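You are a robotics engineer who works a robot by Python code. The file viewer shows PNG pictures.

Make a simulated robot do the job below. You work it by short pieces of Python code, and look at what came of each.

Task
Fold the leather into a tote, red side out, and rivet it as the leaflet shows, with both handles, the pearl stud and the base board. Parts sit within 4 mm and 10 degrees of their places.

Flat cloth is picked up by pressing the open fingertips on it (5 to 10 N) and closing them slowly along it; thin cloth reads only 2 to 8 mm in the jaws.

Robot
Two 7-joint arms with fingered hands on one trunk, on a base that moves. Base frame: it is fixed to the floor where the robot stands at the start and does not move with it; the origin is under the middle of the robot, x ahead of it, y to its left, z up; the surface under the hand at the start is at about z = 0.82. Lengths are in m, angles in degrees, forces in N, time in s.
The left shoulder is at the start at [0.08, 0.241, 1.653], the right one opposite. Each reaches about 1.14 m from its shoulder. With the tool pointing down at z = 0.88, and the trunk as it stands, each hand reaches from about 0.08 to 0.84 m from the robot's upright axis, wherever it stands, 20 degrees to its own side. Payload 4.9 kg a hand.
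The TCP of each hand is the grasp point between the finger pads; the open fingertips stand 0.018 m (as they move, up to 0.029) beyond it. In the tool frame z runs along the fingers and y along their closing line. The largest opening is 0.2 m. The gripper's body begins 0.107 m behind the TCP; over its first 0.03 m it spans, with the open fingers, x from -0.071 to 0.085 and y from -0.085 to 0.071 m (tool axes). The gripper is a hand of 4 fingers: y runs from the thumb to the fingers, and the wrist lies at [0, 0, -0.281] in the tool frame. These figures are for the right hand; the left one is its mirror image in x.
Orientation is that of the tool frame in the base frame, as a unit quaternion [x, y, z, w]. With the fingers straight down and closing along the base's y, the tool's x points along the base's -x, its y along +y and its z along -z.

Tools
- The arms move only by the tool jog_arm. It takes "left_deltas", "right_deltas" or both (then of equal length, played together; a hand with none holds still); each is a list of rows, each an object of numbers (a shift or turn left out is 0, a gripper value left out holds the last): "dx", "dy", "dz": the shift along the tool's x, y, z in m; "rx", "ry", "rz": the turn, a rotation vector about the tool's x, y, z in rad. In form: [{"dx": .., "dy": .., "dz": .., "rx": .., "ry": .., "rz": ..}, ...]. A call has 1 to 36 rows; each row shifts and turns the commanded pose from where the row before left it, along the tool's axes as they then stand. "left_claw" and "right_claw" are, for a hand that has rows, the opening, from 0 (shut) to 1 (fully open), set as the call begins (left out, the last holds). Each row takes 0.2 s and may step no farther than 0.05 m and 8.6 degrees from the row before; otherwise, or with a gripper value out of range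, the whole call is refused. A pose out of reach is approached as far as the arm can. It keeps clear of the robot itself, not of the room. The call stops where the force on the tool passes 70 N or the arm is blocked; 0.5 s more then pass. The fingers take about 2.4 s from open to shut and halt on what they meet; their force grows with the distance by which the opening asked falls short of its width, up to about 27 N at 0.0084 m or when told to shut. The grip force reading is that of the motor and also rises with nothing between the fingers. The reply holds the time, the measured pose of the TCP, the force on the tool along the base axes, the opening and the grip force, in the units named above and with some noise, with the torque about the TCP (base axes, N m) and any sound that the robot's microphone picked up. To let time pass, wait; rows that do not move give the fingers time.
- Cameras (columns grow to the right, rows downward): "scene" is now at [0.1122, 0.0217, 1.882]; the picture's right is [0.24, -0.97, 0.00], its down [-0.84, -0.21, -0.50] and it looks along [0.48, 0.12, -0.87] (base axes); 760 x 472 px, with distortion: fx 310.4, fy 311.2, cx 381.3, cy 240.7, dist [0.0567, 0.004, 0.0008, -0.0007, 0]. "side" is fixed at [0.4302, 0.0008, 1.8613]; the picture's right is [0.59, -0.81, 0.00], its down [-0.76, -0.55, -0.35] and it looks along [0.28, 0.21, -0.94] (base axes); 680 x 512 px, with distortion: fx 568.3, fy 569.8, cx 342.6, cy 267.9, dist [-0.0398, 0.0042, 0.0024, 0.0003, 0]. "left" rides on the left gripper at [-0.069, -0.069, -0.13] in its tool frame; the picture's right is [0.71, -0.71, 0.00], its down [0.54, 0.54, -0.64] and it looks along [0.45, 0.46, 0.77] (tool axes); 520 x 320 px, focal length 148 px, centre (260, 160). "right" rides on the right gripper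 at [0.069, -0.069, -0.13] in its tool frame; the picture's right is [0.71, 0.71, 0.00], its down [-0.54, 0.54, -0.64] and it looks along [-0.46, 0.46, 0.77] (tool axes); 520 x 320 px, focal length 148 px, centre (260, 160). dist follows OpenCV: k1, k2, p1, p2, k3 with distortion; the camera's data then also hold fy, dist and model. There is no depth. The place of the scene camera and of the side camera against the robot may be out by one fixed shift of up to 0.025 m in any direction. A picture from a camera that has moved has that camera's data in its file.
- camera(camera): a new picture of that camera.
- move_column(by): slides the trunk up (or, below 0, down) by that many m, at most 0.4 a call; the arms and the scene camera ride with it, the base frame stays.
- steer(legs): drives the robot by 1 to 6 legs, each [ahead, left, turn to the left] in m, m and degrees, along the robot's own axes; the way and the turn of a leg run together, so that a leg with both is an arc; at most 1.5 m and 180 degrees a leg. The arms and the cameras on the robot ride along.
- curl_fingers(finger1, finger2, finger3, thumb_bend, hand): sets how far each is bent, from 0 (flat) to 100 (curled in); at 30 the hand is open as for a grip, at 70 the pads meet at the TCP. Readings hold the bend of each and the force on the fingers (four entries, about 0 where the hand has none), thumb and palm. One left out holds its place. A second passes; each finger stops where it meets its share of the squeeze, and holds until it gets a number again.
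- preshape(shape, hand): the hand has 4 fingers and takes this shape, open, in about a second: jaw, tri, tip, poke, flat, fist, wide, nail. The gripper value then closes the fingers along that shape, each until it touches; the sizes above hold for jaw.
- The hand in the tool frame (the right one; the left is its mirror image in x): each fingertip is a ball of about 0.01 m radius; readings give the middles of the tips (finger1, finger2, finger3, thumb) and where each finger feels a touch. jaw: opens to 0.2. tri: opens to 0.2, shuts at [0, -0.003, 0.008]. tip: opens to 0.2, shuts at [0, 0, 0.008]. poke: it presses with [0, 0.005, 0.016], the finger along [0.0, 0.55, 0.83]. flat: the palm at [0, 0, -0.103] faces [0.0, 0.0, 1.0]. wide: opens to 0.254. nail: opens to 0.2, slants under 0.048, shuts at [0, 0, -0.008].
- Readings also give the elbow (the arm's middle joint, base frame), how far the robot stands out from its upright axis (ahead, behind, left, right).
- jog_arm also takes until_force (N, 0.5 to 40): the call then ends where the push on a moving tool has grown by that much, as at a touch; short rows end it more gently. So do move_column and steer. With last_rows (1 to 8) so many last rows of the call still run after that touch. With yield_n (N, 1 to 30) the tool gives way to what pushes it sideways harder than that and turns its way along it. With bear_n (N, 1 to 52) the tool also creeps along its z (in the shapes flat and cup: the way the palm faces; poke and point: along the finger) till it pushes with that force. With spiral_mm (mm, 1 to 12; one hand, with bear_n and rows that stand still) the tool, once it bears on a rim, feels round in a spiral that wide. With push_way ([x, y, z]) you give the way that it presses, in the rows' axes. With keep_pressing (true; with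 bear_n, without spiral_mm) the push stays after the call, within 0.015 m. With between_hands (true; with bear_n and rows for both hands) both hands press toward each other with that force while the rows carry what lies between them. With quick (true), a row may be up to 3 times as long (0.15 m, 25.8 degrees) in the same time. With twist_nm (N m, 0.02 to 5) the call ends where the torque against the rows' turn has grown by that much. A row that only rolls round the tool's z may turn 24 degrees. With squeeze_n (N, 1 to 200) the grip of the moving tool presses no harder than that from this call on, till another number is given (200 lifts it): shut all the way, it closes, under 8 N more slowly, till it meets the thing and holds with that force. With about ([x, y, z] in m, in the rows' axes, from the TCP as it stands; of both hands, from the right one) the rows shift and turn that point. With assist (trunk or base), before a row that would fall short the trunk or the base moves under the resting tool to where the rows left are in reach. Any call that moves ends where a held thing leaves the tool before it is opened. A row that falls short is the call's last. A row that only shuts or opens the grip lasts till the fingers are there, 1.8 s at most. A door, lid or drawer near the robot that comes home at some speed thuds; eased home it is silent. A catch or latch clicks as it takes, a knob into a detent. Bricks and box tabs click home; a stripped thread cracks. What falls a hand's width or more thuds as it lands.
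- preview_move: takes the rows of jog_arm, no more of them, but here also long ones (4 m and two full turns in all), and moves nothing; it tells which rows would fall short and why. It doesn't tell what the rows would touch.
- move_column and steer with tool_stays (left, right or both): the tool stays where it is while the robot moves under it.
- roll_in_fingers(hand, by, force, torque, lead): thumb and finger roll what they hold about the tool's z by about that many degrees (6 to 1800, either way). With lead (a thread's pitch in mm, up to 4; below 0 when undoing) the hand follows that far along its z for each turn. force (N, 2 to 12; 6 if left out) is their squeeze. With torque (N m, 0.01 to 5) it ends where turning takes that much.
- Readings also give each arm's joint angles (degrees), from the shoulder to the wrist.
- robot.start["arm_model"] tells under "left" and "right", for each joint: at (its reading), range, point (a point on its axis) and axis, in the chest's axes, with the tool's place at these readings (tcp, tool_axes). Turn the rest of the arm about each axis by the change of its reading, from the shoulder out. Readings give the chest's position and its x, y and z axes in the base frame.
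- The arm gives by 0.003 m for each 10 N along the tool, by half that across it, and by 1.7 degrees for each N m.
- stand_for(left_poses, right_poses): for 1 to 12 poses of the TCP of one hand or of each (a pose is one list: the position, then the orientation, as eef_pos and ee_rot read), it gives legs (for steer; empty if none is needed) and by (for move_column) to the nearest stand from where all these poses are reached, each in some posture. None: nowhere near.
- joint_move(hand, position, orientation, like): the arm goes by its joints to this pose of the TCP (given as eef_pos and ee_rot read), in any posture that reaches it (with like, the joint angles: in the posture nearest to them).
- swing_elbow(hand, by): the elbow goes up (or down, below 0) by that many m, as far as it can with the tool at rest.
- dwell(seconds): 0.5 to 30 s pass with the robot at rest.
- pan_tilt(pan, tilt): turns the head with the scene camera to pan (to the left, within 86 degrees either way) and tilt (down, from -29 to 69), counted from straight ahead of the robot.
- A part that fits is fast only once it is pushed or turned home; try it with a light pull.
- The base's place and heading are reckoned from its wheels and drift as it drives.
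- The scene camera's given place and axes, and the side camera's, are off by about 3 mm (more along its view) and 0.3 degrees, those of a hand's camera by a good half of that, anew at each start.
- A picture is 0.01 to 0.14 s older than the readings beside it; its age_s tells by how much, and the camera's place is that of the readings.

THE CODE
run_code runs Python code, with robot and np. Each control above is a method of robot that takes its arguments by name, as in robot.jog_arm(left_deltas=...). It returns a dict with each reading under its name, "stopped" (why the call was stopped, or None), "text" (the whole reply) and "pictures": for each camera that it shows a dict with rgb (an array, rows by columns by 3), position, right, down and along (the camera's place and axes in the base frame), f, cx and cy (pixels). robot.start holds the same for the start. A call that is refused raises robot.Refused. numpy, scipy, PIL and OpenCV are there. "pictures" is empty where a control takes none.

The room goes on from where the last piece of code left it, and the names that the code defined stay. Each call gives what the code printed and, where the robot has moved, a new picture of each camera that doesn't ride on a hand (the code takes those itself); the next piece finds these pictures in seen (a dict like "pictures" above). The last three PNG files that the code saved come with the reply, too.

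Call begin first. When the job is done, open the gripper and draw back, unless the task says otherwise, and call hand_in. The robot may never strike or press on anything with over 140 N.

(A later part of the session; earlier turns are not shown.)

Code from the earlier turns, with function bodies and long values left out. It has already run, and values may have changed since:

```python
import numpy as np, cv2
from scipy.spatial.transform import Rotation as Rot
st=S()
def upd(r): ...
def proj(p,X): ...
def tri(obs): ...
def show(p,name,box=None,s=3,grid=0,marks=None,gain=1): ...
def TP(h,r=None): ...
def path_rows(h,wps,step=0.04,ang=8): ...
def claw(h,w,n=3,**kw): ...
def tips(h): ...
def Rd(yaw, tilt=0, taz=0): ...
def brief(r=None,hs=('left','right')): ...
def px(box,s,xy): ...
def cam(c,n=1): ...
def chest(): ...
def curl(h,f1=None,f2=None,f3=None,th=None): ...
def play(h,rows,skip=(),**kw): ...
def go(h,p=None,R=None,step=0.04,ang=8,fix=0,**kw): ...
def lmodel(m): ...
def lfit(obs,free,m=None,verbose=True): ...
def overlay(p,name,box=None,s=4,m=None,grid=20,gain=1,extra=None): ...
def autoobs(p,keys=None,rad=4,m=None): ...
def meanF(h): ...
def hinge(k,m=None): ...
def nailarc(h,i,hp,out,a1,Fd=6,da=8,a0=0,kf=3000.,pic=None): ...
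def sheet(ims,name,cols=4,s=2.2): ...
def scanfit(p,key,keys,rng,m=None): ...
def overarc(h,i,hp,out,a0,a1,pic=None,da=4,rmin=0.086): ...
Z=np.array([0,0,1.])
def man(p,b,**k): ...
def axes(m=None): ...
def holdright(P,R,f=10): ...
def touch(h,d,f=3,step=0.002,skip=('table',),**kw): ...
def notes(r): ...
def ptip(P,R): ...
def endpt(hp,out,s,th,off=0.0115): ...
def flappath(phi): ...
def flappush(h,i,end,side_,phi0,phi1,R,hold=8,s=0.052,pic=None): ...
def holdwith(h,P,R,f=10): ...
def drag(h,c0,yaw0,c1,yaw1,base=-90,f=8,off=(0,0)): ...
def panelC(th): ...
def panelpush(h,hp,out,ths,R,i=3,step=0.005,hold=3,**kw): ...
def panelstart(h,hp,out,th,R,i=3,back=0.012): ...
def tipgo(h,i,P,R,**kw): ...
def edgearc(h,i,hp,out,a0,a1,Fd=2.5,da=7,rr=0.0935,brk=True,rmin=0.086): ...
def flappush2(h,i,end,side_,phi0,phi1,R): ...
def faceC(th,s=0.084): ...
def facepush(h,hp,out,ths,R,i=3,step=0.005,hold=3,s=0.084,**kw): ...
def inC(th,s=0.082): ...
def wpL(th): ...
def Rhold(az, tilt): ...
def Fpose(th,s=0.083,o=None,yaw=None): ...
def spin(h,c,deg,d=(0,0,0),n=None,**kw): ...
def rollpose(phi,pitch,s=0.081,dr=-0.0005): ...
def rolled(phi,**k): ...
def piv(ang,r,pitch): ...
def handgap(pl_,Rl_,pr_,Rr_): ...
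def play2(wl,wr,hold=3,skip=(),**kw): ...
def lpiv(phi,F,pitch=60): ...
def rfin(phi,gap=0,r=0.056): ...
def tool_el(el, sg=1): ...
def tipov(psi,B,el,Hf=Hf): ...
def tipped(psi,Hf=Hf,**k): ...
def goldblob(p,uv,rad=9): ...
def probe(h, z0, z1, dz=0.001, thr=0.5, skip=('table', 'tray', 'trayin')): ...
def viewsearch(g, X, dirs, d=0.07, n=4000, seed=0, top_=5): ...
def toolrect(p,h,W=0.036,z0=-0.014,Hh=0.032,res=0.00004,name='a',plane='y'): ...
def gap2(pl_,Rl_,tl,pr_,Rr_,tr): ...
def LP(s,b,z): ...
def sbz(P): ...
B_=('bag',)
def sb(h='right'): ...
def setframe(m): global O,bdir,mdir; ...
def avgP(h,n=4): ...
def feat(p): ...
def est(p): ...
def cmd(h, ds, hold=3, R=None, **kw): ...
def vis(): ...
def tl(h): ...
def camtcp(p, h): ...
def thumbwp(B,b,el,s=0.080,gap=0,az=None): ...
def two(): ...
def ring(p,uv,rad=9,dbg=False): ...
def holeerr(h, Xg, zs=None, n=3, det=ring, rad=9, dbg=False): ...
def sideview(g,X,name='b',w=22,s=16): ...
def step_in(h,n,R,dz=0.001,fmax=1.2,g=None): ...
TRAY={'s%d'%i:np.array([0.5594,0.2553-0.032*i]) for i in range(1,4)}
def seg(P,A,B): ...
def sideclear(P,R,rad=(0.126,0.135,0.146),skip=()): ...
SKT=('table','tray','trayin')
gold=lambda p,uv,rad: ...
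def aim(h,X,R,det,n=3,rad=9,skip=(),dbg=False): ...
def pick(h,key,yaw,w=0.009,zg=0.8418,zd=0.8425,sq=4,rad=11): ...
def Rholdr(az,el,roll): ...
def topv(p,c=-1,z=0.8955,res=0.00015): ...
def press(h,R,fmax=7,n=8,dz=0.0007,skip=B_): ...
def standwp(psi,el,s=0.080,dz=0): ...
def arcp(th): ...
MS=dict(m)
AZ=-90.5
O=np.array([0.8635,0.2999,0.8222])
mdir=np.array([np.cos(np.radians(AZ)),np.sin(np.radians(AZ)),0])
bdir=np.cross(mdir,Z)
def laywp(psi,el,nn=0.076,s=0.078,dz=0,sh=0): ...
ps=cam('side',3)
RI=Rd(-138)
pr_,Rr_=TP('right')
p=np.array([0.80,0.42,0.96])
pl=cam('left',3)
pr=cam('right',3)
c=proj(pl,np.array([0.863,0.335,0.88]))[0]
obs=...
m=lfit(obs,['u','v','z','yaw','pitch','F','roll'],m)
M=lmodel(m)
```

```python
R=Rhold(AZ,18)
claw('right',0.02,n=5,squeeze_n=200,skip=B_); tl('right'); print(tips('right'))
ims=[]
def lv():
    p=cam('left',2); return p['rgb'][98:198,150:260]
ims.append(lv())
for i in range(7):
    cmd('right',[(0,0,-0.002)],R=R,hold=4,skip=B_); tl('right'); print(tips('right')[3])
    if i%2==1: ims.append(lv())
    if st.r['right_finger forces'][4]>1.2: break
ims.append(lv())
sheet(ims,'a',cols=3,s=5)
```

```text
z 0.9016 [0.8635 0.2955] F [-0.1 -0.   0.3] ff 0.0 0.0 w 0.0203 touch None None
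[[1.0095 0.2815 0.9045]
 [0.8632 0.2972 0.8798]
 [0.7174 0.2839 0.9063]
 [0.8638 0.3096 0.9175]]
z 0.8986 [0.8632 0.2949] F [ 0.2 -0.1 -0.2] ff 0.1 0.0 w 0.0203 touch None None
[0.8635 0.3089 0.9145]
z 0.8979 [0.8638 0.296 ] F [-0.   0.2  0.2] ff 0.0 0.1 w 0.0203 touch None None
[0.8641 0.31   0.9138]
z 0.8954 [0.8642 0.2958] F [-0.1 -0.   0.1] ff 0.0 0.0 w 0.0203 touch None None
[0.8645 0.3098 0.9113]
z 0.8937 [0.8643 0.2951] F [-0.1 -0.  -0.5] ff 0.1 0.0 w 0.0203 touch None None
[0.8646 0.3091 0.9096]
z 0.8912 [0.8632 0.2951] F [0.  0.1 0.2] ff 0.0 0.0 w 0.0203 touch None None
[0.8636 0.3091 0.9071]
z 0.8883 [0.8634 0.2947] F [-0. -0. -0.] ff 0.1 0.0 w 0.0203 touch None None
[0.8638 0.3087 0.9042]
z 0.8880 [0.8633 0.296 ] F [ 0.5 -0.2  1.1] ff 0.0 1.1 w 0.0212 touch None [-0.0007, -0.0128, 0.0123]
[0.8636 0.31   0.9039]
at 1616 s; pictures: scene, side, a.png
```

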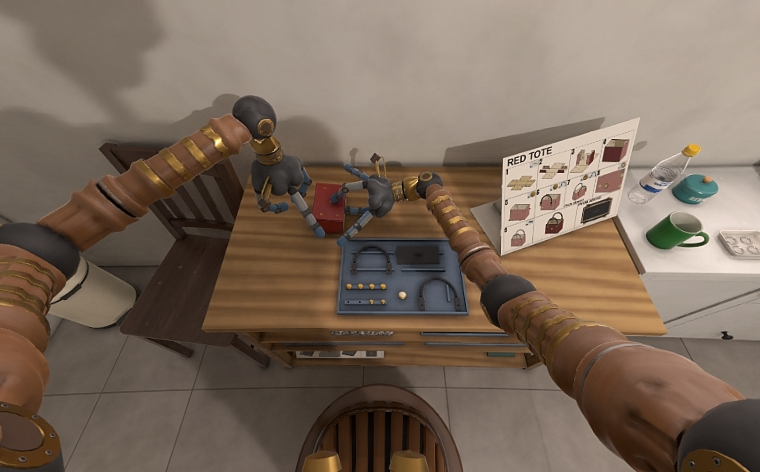

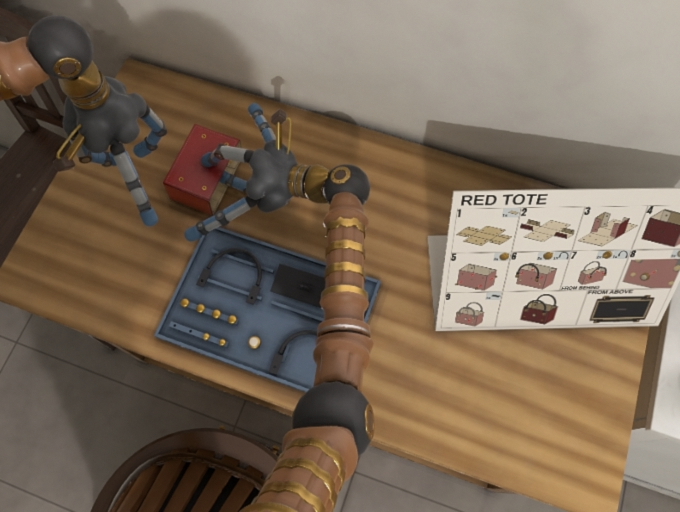

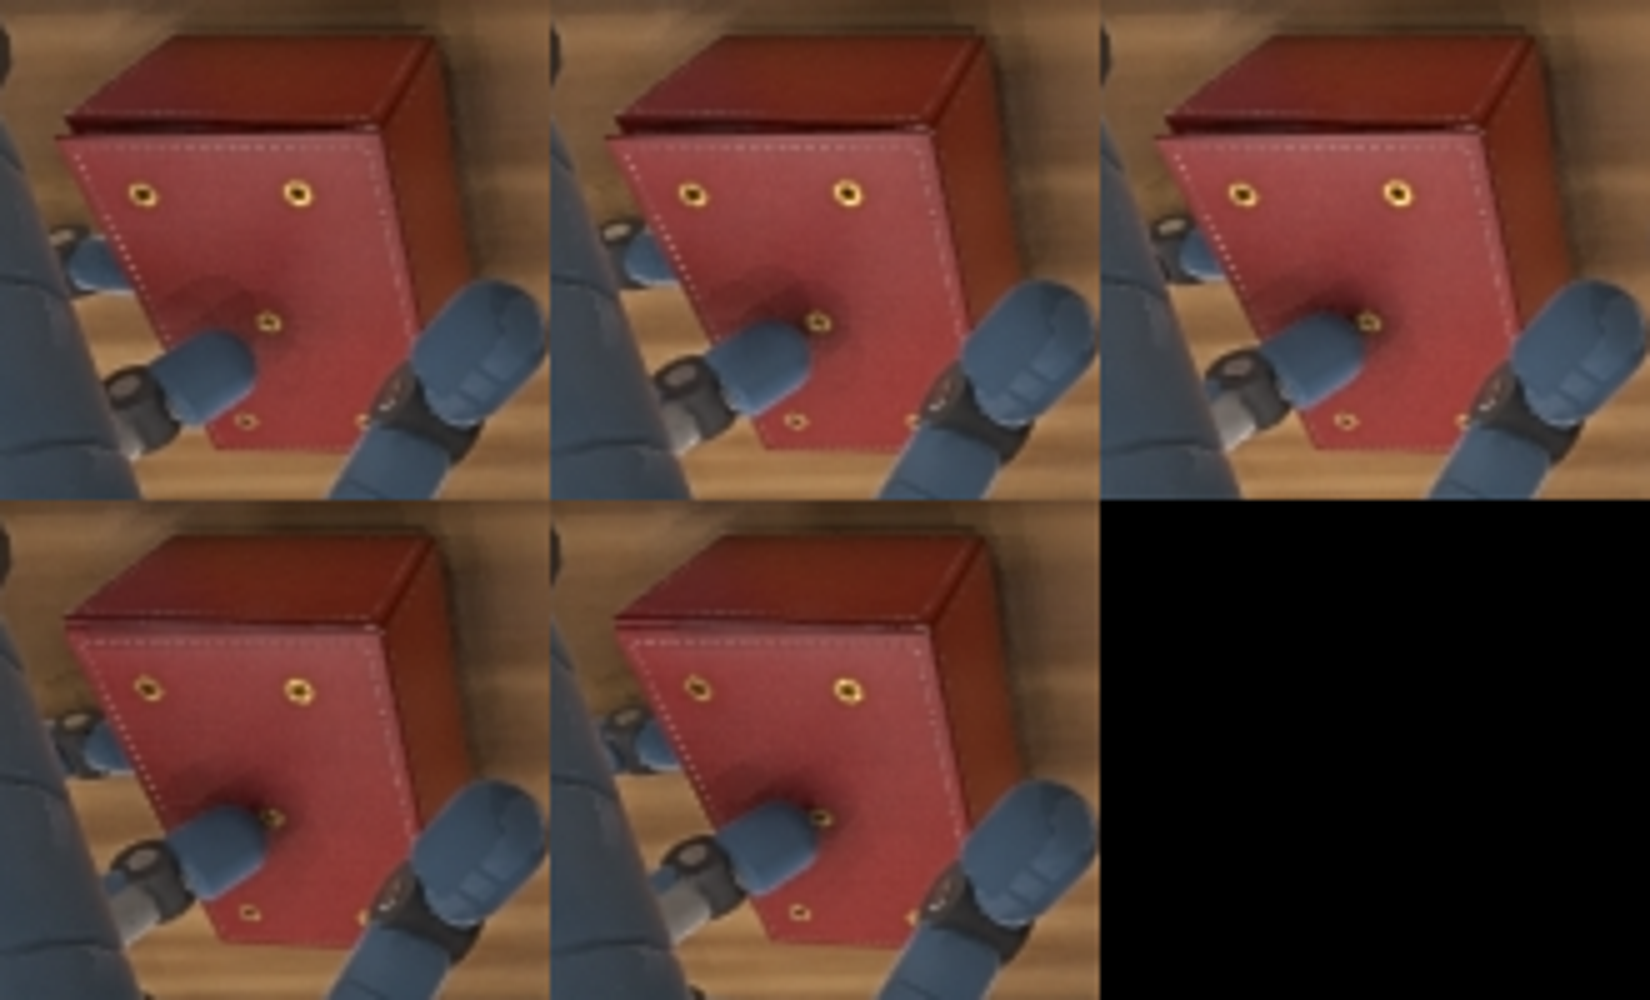

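```python
ps=cam('side',3); pl=cam('left',3); pr=cam('right',3)
def ringobs(p,m,keys,rad=6):
    M=lmodel(m); out=[]
    for k in keys:
        uv=proj(p,np.array(M[0][k]))[0]
        try: r=ring(p,uv,rad)
        except Exception as e: r=None
        if r is not None: out.append((p,k,r)); print(k,(r-uv).round(1),end='; ')
    print(); return out
m=dict(m); m.update(u=0.8642,v=0.3785,z=0.8665,yaw=-90.3,pitch=95.3,roll=0,F=90.5)
obs=ringobs(ps,m,['F_LL','F_LR','F_UR','F_UL'],5)+ringobs(pl,m,['F_LR','F_UR','F_UL'],7)+ringobs(pr,m,['F_LL','F_UL'],7)
m=lfit(obs,['u','v','z','yaw','pitch'],m)
overlay(pr,'b',(160,60,360,240),6,m=m,gain=1.4)
overlay(pl,'a',(143,90,283,200),8,m=m,gain=1.4)
M=lmodel(m)
for k in ['F_LL','F_LR','F_UL','F_UR','F_C','F_cL','F_cR','B_cL','B_cR','B_LL','B_LR']: print(k, M[0][k])
```

```text
F_LL [0.6 0.5]; F_LR [0.5 1.1]; F_UR [0.7 1.3]; F_UL [1.1 0. ]; 
F_LR [-1.8  0. ]; F_UR [-2.   0.1]; F_UL [-0.8  6.8]; 
F_LL [0.1 1.3]; F_UL [0.5 2.5]; 
{'u': 0.8635, 'v': 0.3762, 'z': 0.8656, 'yaw': -90.2, 'pitch': 95.4} err [0.3 0.7 0.7 0.5 0.2 0.3 6.9 0.1 0.7]
F_LL [0.9141 0.345  0.8985]
F_LR [0.8127 0.3454 0.8985]
F_UL [0.9139 0.2973 0.8936]
F_UR [0.8125 0.2977 0.8936]
F_C [0.8633 0.3211 0.896 ]
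F_cL [0.9328 0.2791 0.8917]
F_cR [0.7934 0.2796 0.8917]
B_cL [0.9329 0.2858 0.8205]
B_cR [0.7935 0.2864 0.8205]
B_LL [0.9141 0.3518 0.827 ]
B_LR [0.8127 0.3522 0.827 ]
at 1616 s; pictures: b.png, a.png
```

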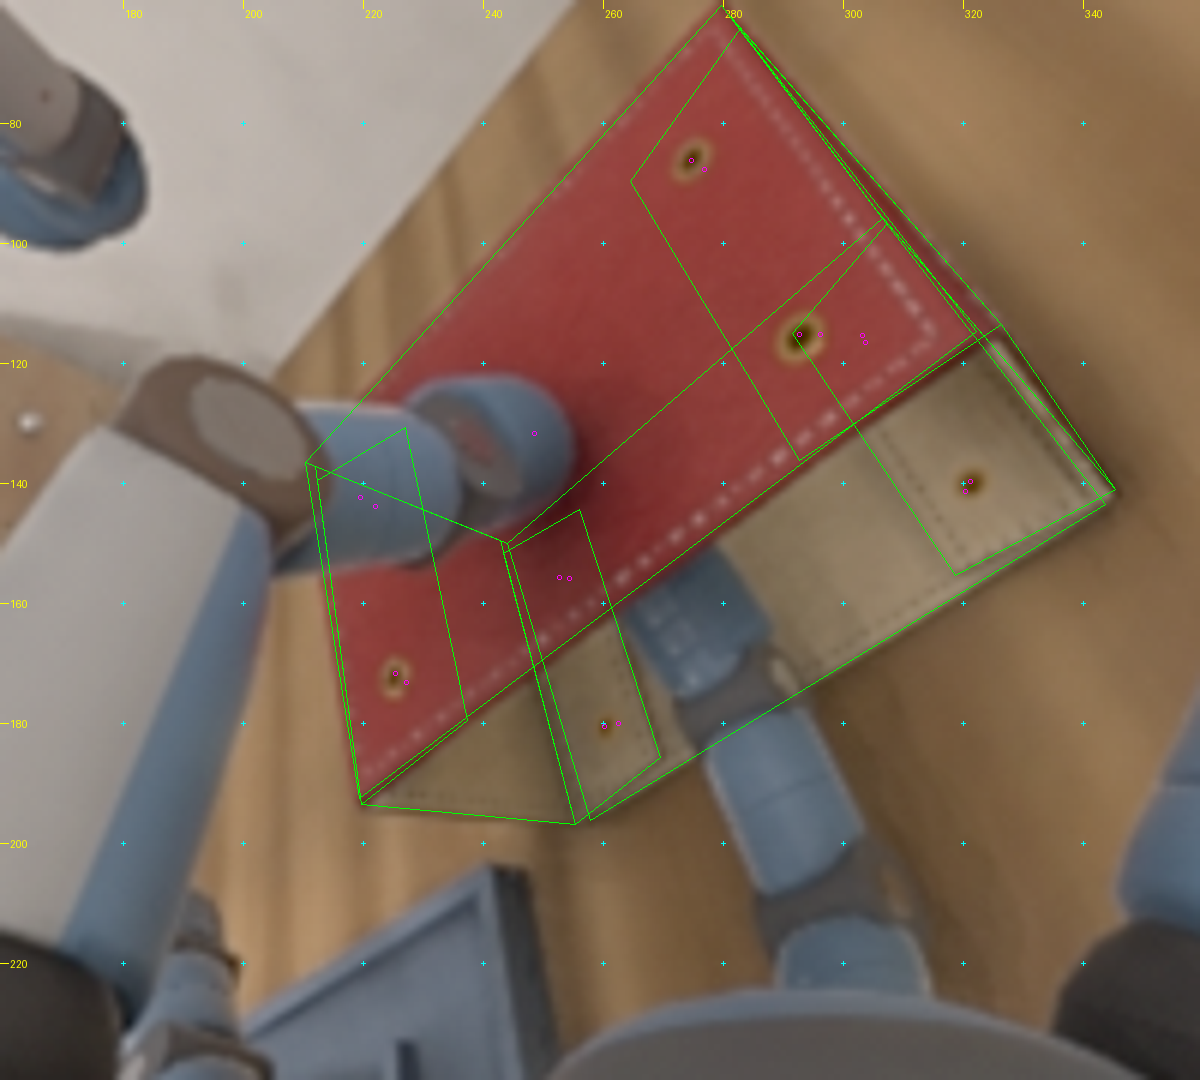

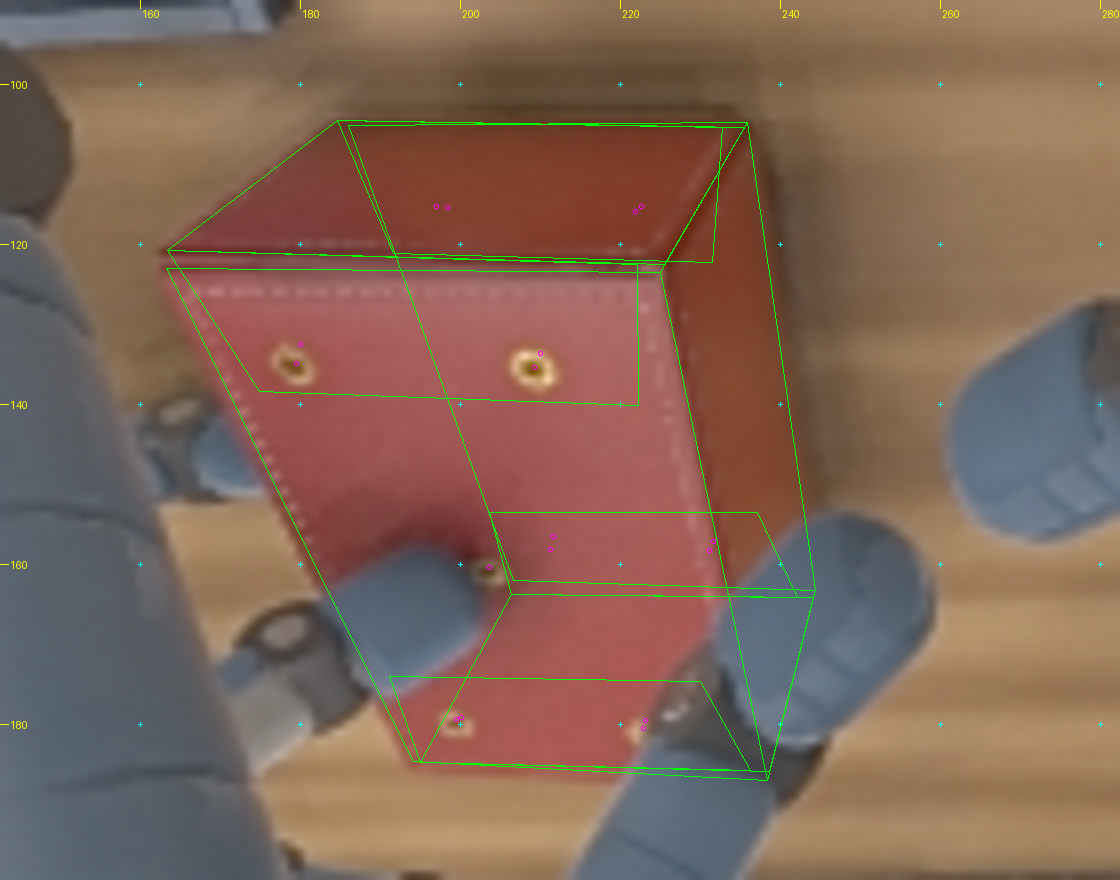

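```python
LS=dict(m)
def topframe(m,key='F'):
    global OT,dT,nT,bT,O,mdir,bdir,AZ
    M=lmodel(m); A=np.array(M[0][key+'_LL']); B=np.array(M[0][key+'_LR']); C=np.array(M[0][key+'_UL'])
    dT=(C-A)/np.linalg.norm(C-A); bT=(A-B)/np.linalg.norm(A-B)
    if bT[0]>0: bT=-bT
    nT=np.cross(bT,dT); nT*=np.sign(nT[2]); OT=(A+B)/2-0.0278*dT+nT*0.001
    mdir=dT*[1,1,0]; mdir/=np.linalg.norm(mdir); bdir=bT*[1,1,0]; bdir/=np.linalg.norm(bdir); O=np.r_[OT[:2],0.8222]; AZ=np.degrees(np.arctan2(mdir[1],mdir[0]))
def TT(s,b,h=0): return OT+dT*s+bT*b+nT*h
def toTT(P): d=np.array(P)-OT; return np.array([d@dT,d@bT,d@nT]).round(4)
topframe(m); print(OT,dT,nT,bT,AZ); print([toTT(t) for t in tips('right')])
R=Rhold(AZ,18)
cmd('right',[(0,0,0.003)]*2,R=R,skip=B_); cmd('right',[mdir*0.015]*4,R=R,skip=B_)
go('left',(0.72,0.45,0.98),Rd(-90,10,0),skip=B_)
r=robot.move_column(by=1.52-chest()[0][2] if isinstance(chest(),tuple) else 0.08,tool_stays='both'); upd(r); brief(); print(chest())
```

```text
[0.8635 0.3727 0.9024] [-0.004  -0.9946 -0.1033] [-0.0004 -0.1033  0.9947] [-1.     0.004 -0.   ] -90.22933871959029
[array([ 0.0909, -0.1462, -0.0021]), array([ 0.0784,  0.0001, -0.0282]), array([ 0.0895,  0.1459, -0.0004]), array([ 0.0622, -0.0004,  0.008 ])]
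t=1622.3 stopped=None
 left p=[0.7182 0.4495 0.9813] z=[ 0.172 -0.004 -0.985] y=[ 0.985 -0.005  0.172] F=[-0.3 -0.5 -0.8] w=0.0113 gf=0.1 ff=[0.0, 0.0, 0.0, 0.1, 0.1, 0.0] J=[ 73  46 -99 116  40 -94  41]
 right p=[0.8636 0.2352 0.8928] z=[ 0.006  0.951 -0.31 ] y=[-0.006 -0.31  -0.951] F=[-0.7 -0.4  0. ] w=0.0208 gf=0.0 ff=[0.1, 0.0, 0.0, 0.0, 0.1, 0.0] J=[  9  34 -32  38  95 -73  73]
(array([0.1374, 0.1695, 1.5187]), Rotation.from_matrix(array([[ 1.    , -0.0059,  0.0042],
                            [ 0.0059,  1.    ,  0.001 ],
                            [-0.0042, -0.001 ,  1.    ]])))
at 1622 s; pictures: scene, side
```

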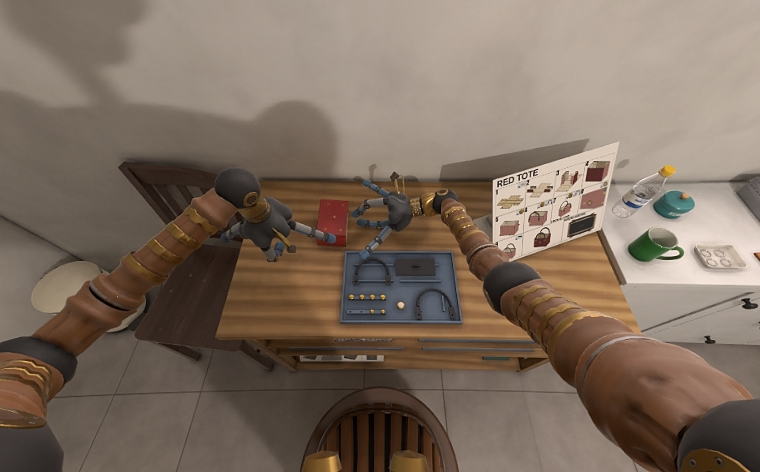

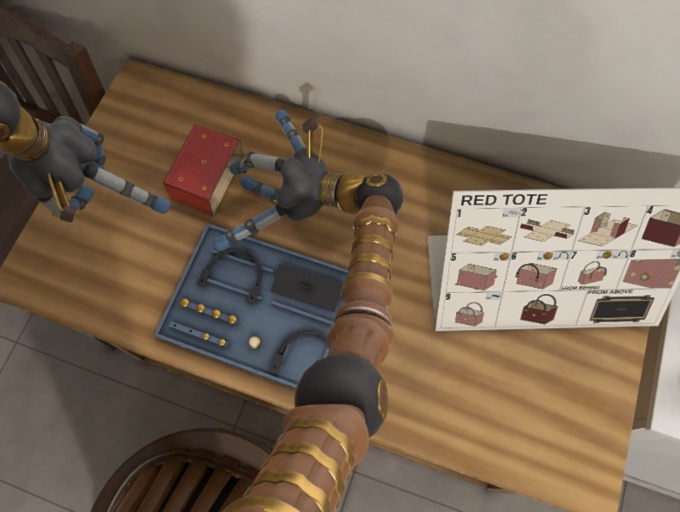

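```python
def route(h,wps,skip=B_,mingap=0.012,step=0.03,ang=8,**kw):
    g='right' if h=='left' else 'left'; pg,Rg=TP(g); p0,R0=TP(h); worst=9
    from scipy.spatial.transform import Slerp
    for p1,R1 in wps:
        sl=Slerp([0,1],Rot.concatenate([R0,R1]))
        for f in np.linspace(0,1,7)[1:]:
            p=p0+(np.array(p1)-p0)*f; R=sl(f)
            gp=handgap(p,R,pg,Rg) if h=='left' else handgap(pg,Rg,p,R); worst=min(worst,gp)
        p0,R0=np.array(p1,float),R1
    print('route gap %.3f'%worst)
    if worst<mingap: raise Exception('hands too near')
    return play(h,path_rows(h,[(np.array(a,float),b) for a,b in wps],step=step,ang=ang)+[dict(dx=0)]*2,skip=skip,**kw)
print(TRAY, SKT)
route('left',[((0.58,0.44,0.94),Rd(-60,12,0)),((0.55,0.32,0.905),Rd(-60,5,0)),((0.55,0.21,0.885),Rd(-60))],skip=B_+SKT); brief(hs=('left',))
R=pick('left','s2',-60)
brief(hs=('left',))
p=cam('left',3); show(p,'b',(225,120,305,190),12)
```

```text
{'s2': array([0.5594, 0.1913]), 's3': array([0.5594, 0.1593]), 'l0': array([0.6037, 0.2553]), 'l1': array([0.6037, 0.2233]), 'l2': array([0.6037, 0.1913]), 'l3': array([0.6037, 0.1593]), 'pearl': array([0.578, 0.104])} ('table', 'tray', 'trayin')
route gap 0.076
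t=1626.6 stopped=None
 left p=[0.5507 0.2099 0.8847] z=[-0.     0.003 -1.   ] y=[0.865 0.502 0.001] F=[0.1 0.2 0.5] w=0.0113 gf=0.1 ff=[0.1, 0.0, 0.1, 0.0, 0.0, 0.0] J=[  68   22 -116  116   20 -105   85]
aim [[8.7, -13.9], [8.6, -13.8], [8.5, -13.8]] [0.5598 0.1933 0.8425] 0.8581
z 0.8402 [0.56   0.1918] F [-0.1  0.2  0.4] ff 0.0 0.0 w 0.0096 touch None None
z 0.8411 [0.5594 0.1923] F [-0.6 -0.2  2.4] ff 4.5 5.6 w 0.0049 touch [0.0003, 0.0054, -0.0018] [0.0005, -0.0061, -0.001]
[0.0, 4.5, 0.0, 0.1, 5.6, 0.0]
z 0.8757 [0.5598 0.1927] F [0.1 0.1 0.3] ff 4.0 3.9 w 0.004 touch [-0.0005, 0.0047, 0.0006] [-0.0003, -0.0055, 0.0007]
t=1638.1 stopped=None
 left p=[0.5598 0.1927 0.8757] z=[ 0.001 -0.006 -1.   ] y=[ 0.869  0.495 -0.002] F=[ 0.3 -0.4  0.2] w=0.0040 gf=3.7 ff=[0.0, 4.0, 0.0, 0.1, 3.9, 0.1] J=[  65   20 -113  113   19 -104   83]
at 1638 s; pictures: scene, side, a.png, b.png
```

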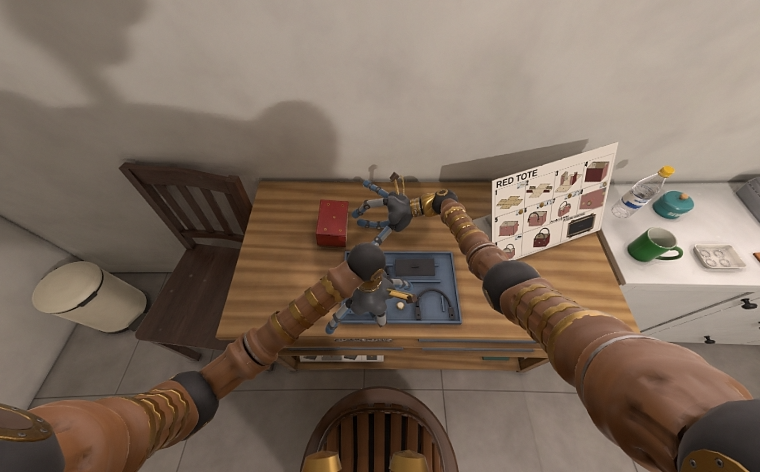

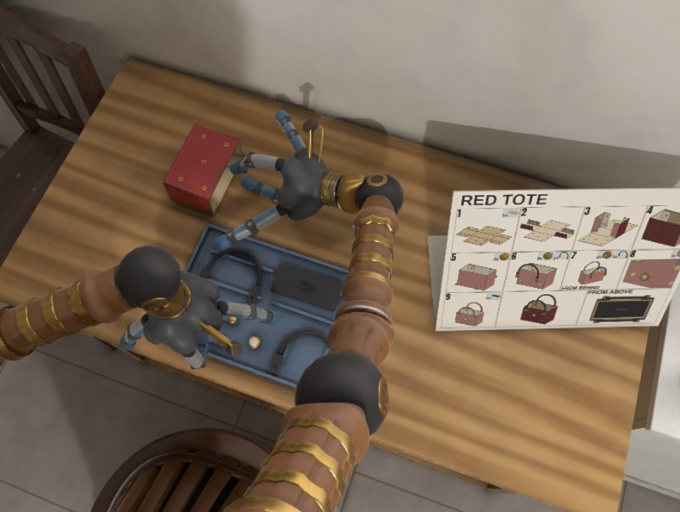

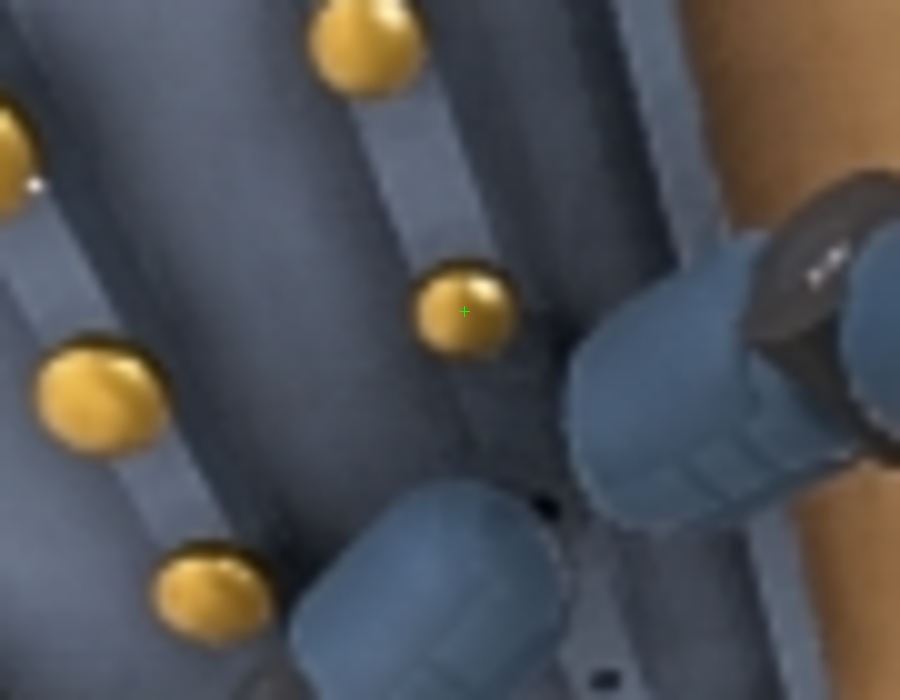

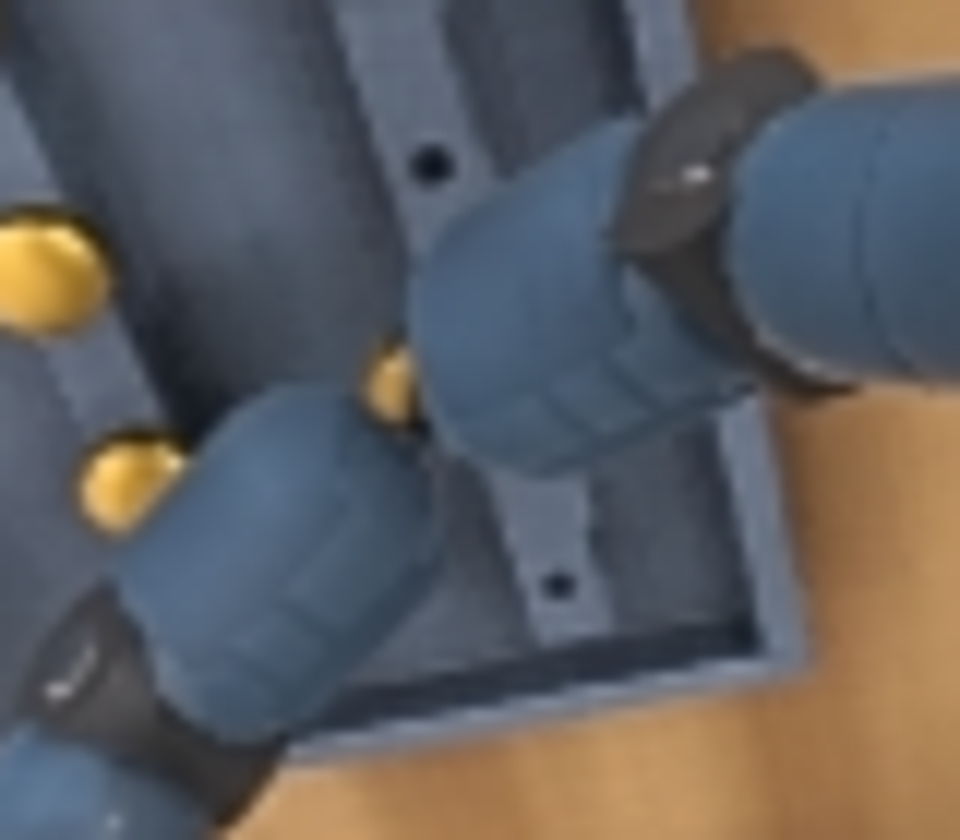

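```python
RI=Rd(-138,3,90)
route('left',[((0.55,0.32,0.905),Rd(-60,5,0)),((0.60,0.44,0.94),Rd(-70,10,0)),((0.74,0.47,0.95),Rd(-110,4,0)),((0.79,0.43,0.945),RI)],skip=B_+SKT,step=0.025)
r=robot.move_column(by=1.46-chest()[0][2],tool_stays='both'); upd(r); brief()
def thumbpose(s,b,h,R):
    # TCP so that the thumb's centre lies at TT(s,b,h)
    p0,R0=TP('right'); off=R0.inv().apply(tips('right')[3]-p0); return TT(s,b,h)-R.apply(off),R
RH=Rhold(AZ,18)
route('right',[thumbpose(0.12,0.047,0.017,RH),thumbpose(0.076,0.047,0.017,RH)],step=0.012); print([toTT(t) for t in tips('right')])
for i in range(8):
    cmd('right',[-nT*(0.0025 if i<3 else 0.001)],R=RH,hold=4,skip=B_); tl('right')
    if st.r['right_finger forces'][4]>1.2: break
print([toTT(t) for t in tips('right')])
a=cam('left',2); b=cam('right',2)
sheet([a['rgb'][90:200,150:280],b['rgb'][90:200,200:330]],'a',cols=2,s=6)
```

```text
route gap 0.079
t=1645.4 stopped=None
 left p=[0.7889 0.4298 0.9464] z=[-0.002  0.053 -0.999] y=[ 0.675 -0.737 -0.04 ] F=[0.2 0.4 0.5] w=0.0036 gf=4.1 ff=[0.0, 4.4, 0.0, 0.0, 4.1, 0.0] J=[  51   69 -101  100   65  -85    4]
 right p=[0.8632 0.2348 0.8945] z=[ 0.006  0.951 -0.31 ] y=[-0.009 -0.31  -0.951] F=[0.4 0.3 0.3] w=0.0208 gf=0.1 ff=[0.0, 0.0, 0.1, 0.1, 0.1, 0.0] J=[ 15  30 -34  55  90 -74  85]
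route gap 0.069
[array([ 0.1011, -0.0994,  0.0065]), array([ 0.0898,  0.0467, -0.0211]), array([0.1022, 0.1927, 0.0051]), array([0.074 , 0.0472, 0.0159])]
z 0.8929 [0.8163 0.2829] F [ 0.   0.  -0.1] ff 0.0 0.0 w 0.0208 touch None None
z 0.8899 [0.8159 0.283 ] F [ 0.  -0.  -0.5] ff 0.0 0.0 w 0.0208 touch None None
z 0.8873 [0.8162 0.2841] F [ 0.  -0.5  0.6] ff 0.0 0.6 w 0.021 touch None [-0.0001, -0.0108, 0.0128]
z 0.8875 [0.8164 0.2835] F [-0.3 -0.6  1.2] ff 0.0 1.3 w 0.0204 touch None [-0.0006, -0.0125, 0.0119]
[array([ 0.1023, -0.0994,  0.0001]), array([ 0.091 ,  0.0468, -0.0274]), array([ 0.1034,  0.1927, -0.0012]), array([0.0752, 0.0473, 0.0095])]
at 1652 s; pictures: scene, side, a.png
```

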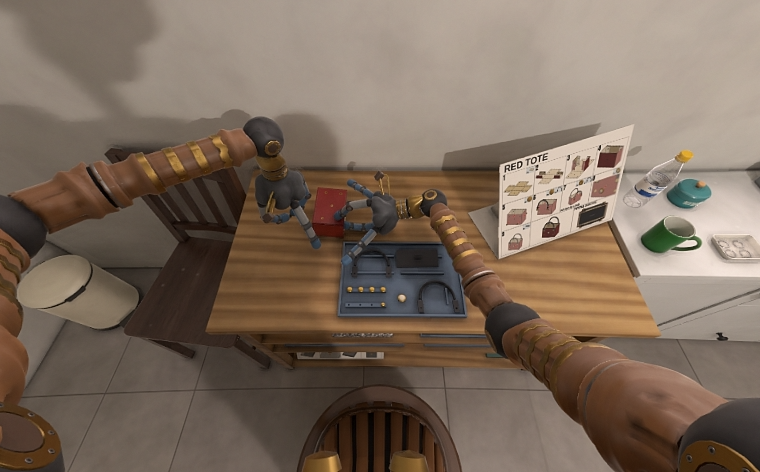

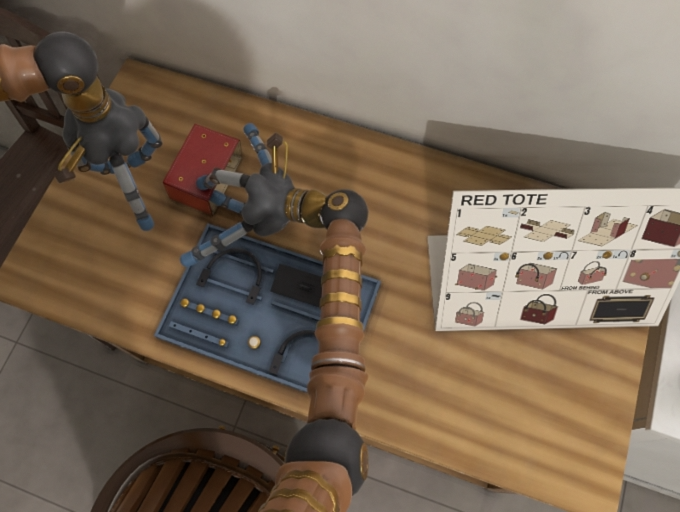

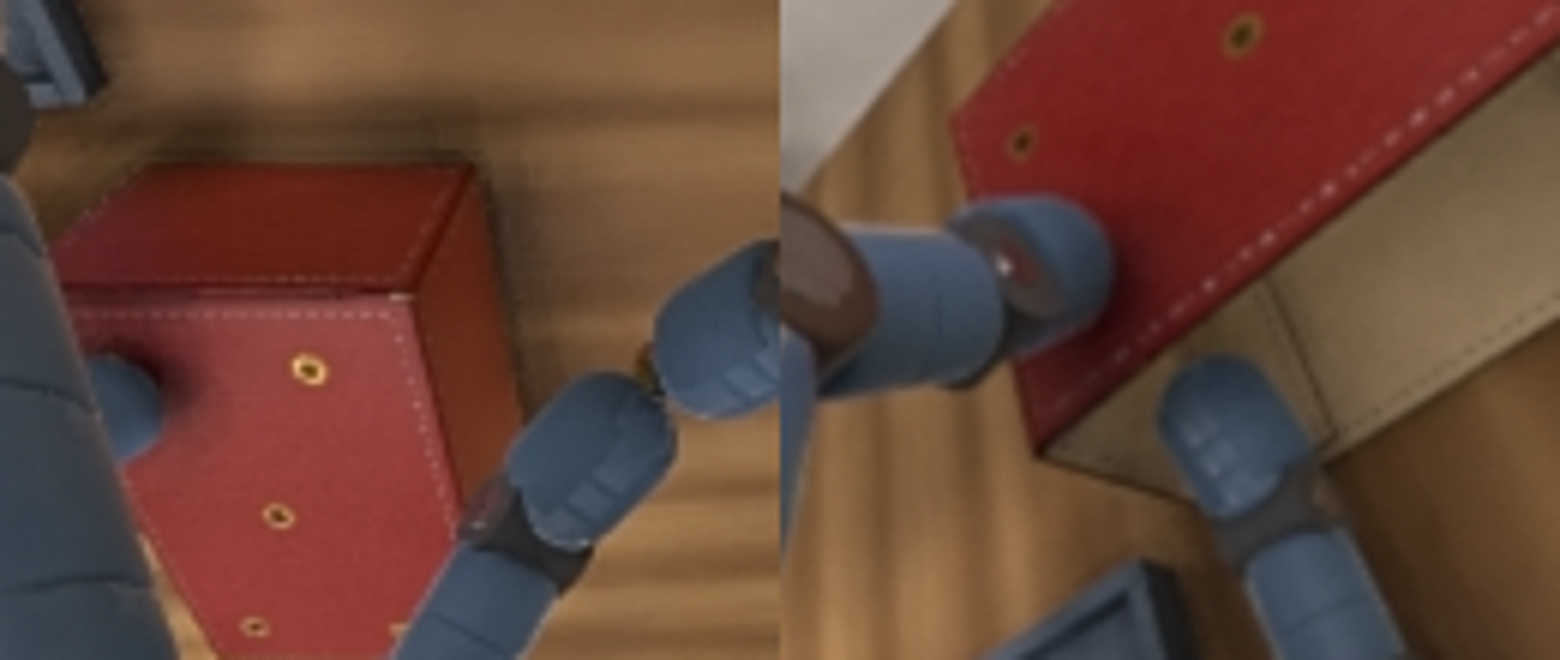

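```python
print(st.r['right_finger bend'] if 'right_finger bend' in st.r else [k for k in st.r if 'right' in k])
for b in (69,71,72.5,73.5,74.5,75.5):
    curl('right',f2=b); ff=st.r['right_finger forces']; print(b,ff,toTT(tips('right')[1]),toTT(tips('right')[3]))
    if ff[1]>1.0: break
a=cam('left',2); b=cam('right',2)
sheet([a['rgb'][90:200,150:280],b['rgb'][90:200,200:330]],'a',cols=2,s=6)
```

```text
['right_eef_pos', 'right_ee_rot', 'right_ft_force', 'right_mean force', 'right_ft_torque', 'right_gripper_width', 'right_gripper_force', 'right_shape', 'right_bend', 'right_finger forces', 'right_fingertips', 'right_touch', 'right_joint angles', 'right_elbow', "right joints allow a turn about the tool's z of"]
69 [0.0, 0.0, 0.0, 0.1, 1.1, 0.0] [ 0.0877  0.0471 -0.0197] [0.0751 0.0473 0.0095]
71 [0.0, 0.1, 0.1, 0.0, 1.1, 0.1] [ 0.0871  0.0463 -0.0139] [0.0751 0.0473 0.0095]
72.5 [0.0, 0.2, 0.0, 0.1, 1.2, 0.1] [ 0.0878  0.0469 -0.0129] [0.0751 0.0472 0.0095]
73.5 [0.1, 3.4, 0.0, 0.1, 3.7, 0.0] [ 0.089   0.0461 -0.0091] [0.0745 0.0472 0.0106]
at 1656 s; pictures: scene, side, a.png
```

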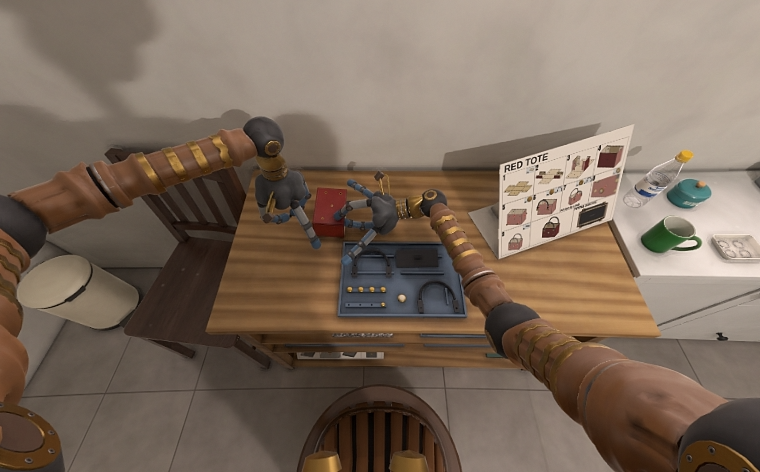

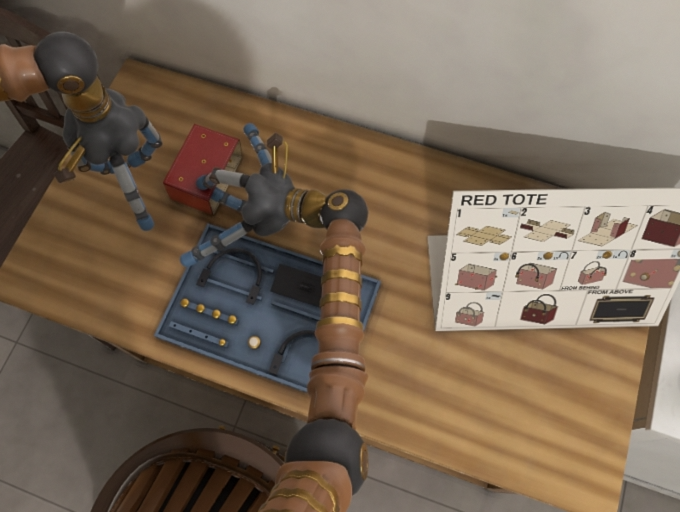

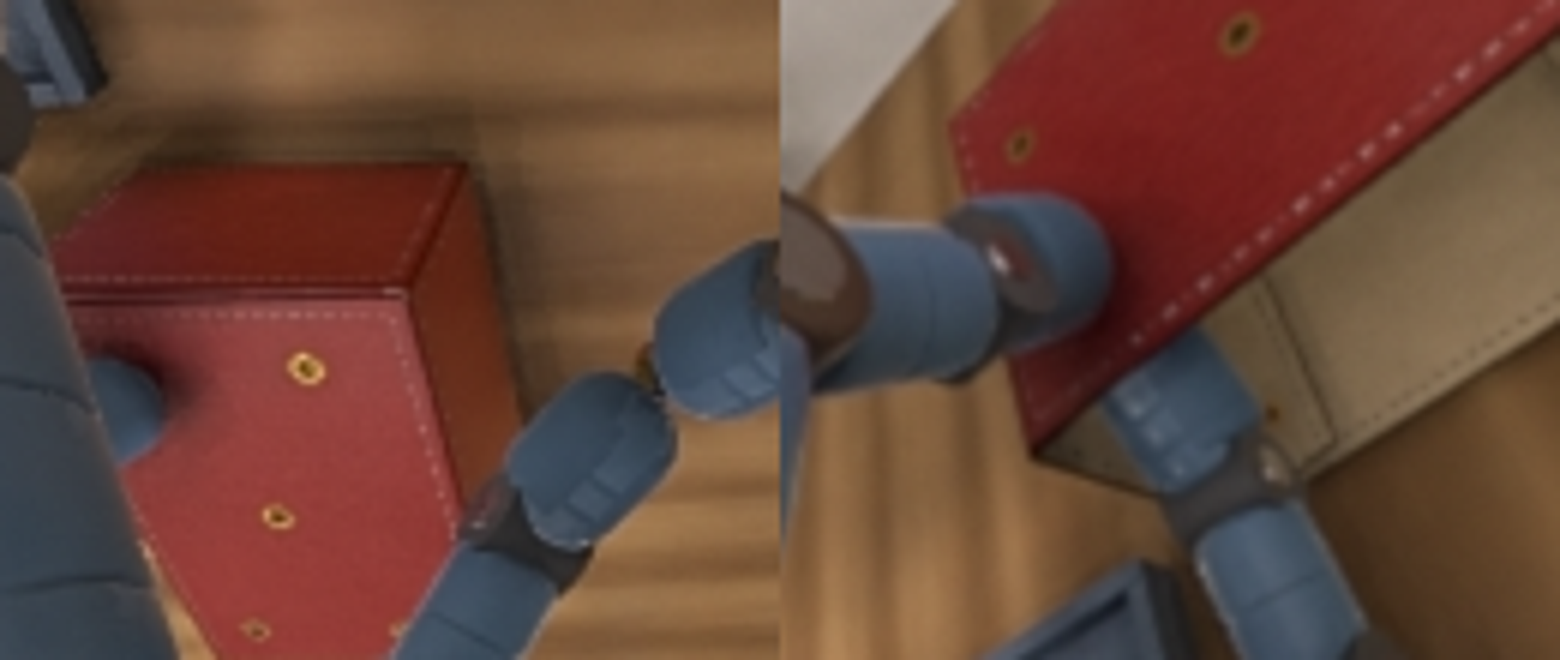

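```python
cmd('right',[(0,0,-0.0007)],R=RH,skip=B_); tl('right')
HOLE=TT(0.0285,0.0507,0.0005); xax=RI.apply([1,0,0]); print(HOLE,xax)
pr_,Rr_=TP('right')
def tt(h):
    p,R=TP(h); return R.inv().apply(tips(h)-p)
for nm,p in (('hover',HOLE+xax*0.016+Z*0.0175),('in',HOLE+Z*0.0037)):
    print(nm,handgap(p,RI,pr_,Rr_), gap2(p,RI,tt('left'),pr_,Rr_,tt('right')))
```

```text
z 0.8863 [0.8168 0.2834] F [-0.4 -0.   1.5] ff 3.2 4.7 w 0.1339 touch [0.0007, -0.0037, -0.0012] [0.0009, -0.0143, 0.0105]
[0.8127 0.3445 0.9   ] [0.7431 0.6682 0.035 ]
hover 0.02796771862780195 0.02796771862780195
in 0.009146621946417369 0.009146621946417341
at 1657 s; pictures: scene, side
```

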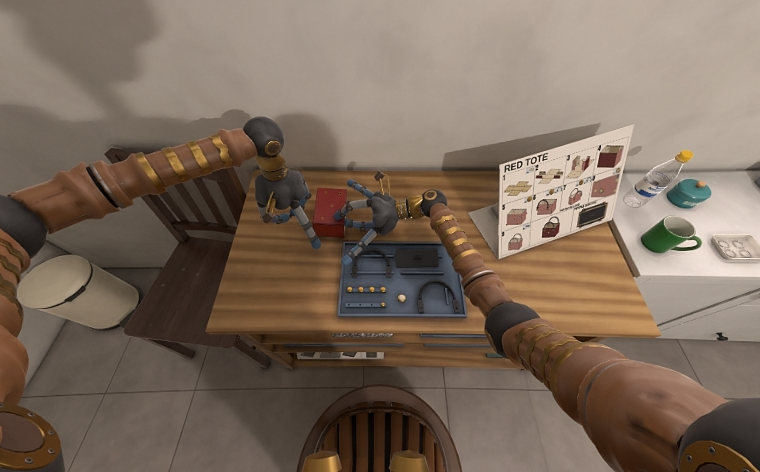

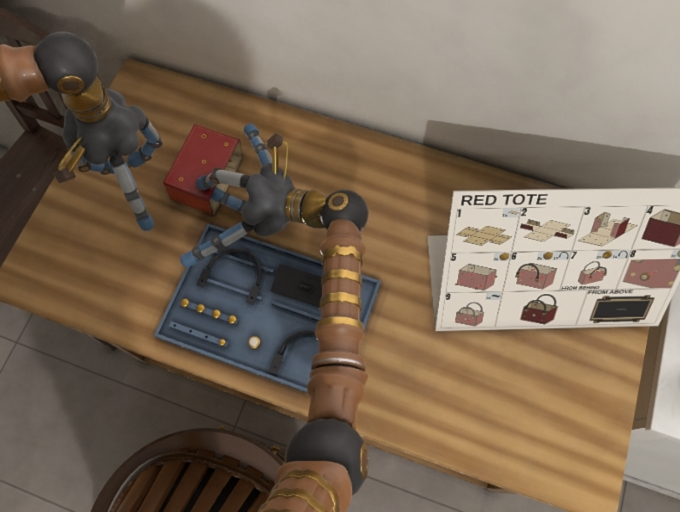

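```python
route('left',[(HOLE+xax*0.03+Z*0.035,RI),(HOLE+xax*0.016+Z*0.0175,RI)],step=0.012)
e,zc=aim('left',HOLE,RI,ring,n=4,skip=B_,dbg=True); print(e,zc)
ps=cam('side',3); uv=ring(ps,proj(ps,HOLE)[0],5); print(uv,proj(ps,HOLE))
sideview('right',TP('left')[0]-Z*0.012,w=26,s=14);
```

```text
route gap 0.028
aim [[-11.2, -10.6], [-11.1, -10.7], [-11.4, -10.1], [-11.1, -10.8]] [0.815  0.3453 0.9   ] 0.9169
[-0.0112 -0.0105] 0.9168750000000001
[178.1868 178.8382] [[181.311  178.3443]]
at 1664 s; pictures: scene, side, a.png, b.png
```

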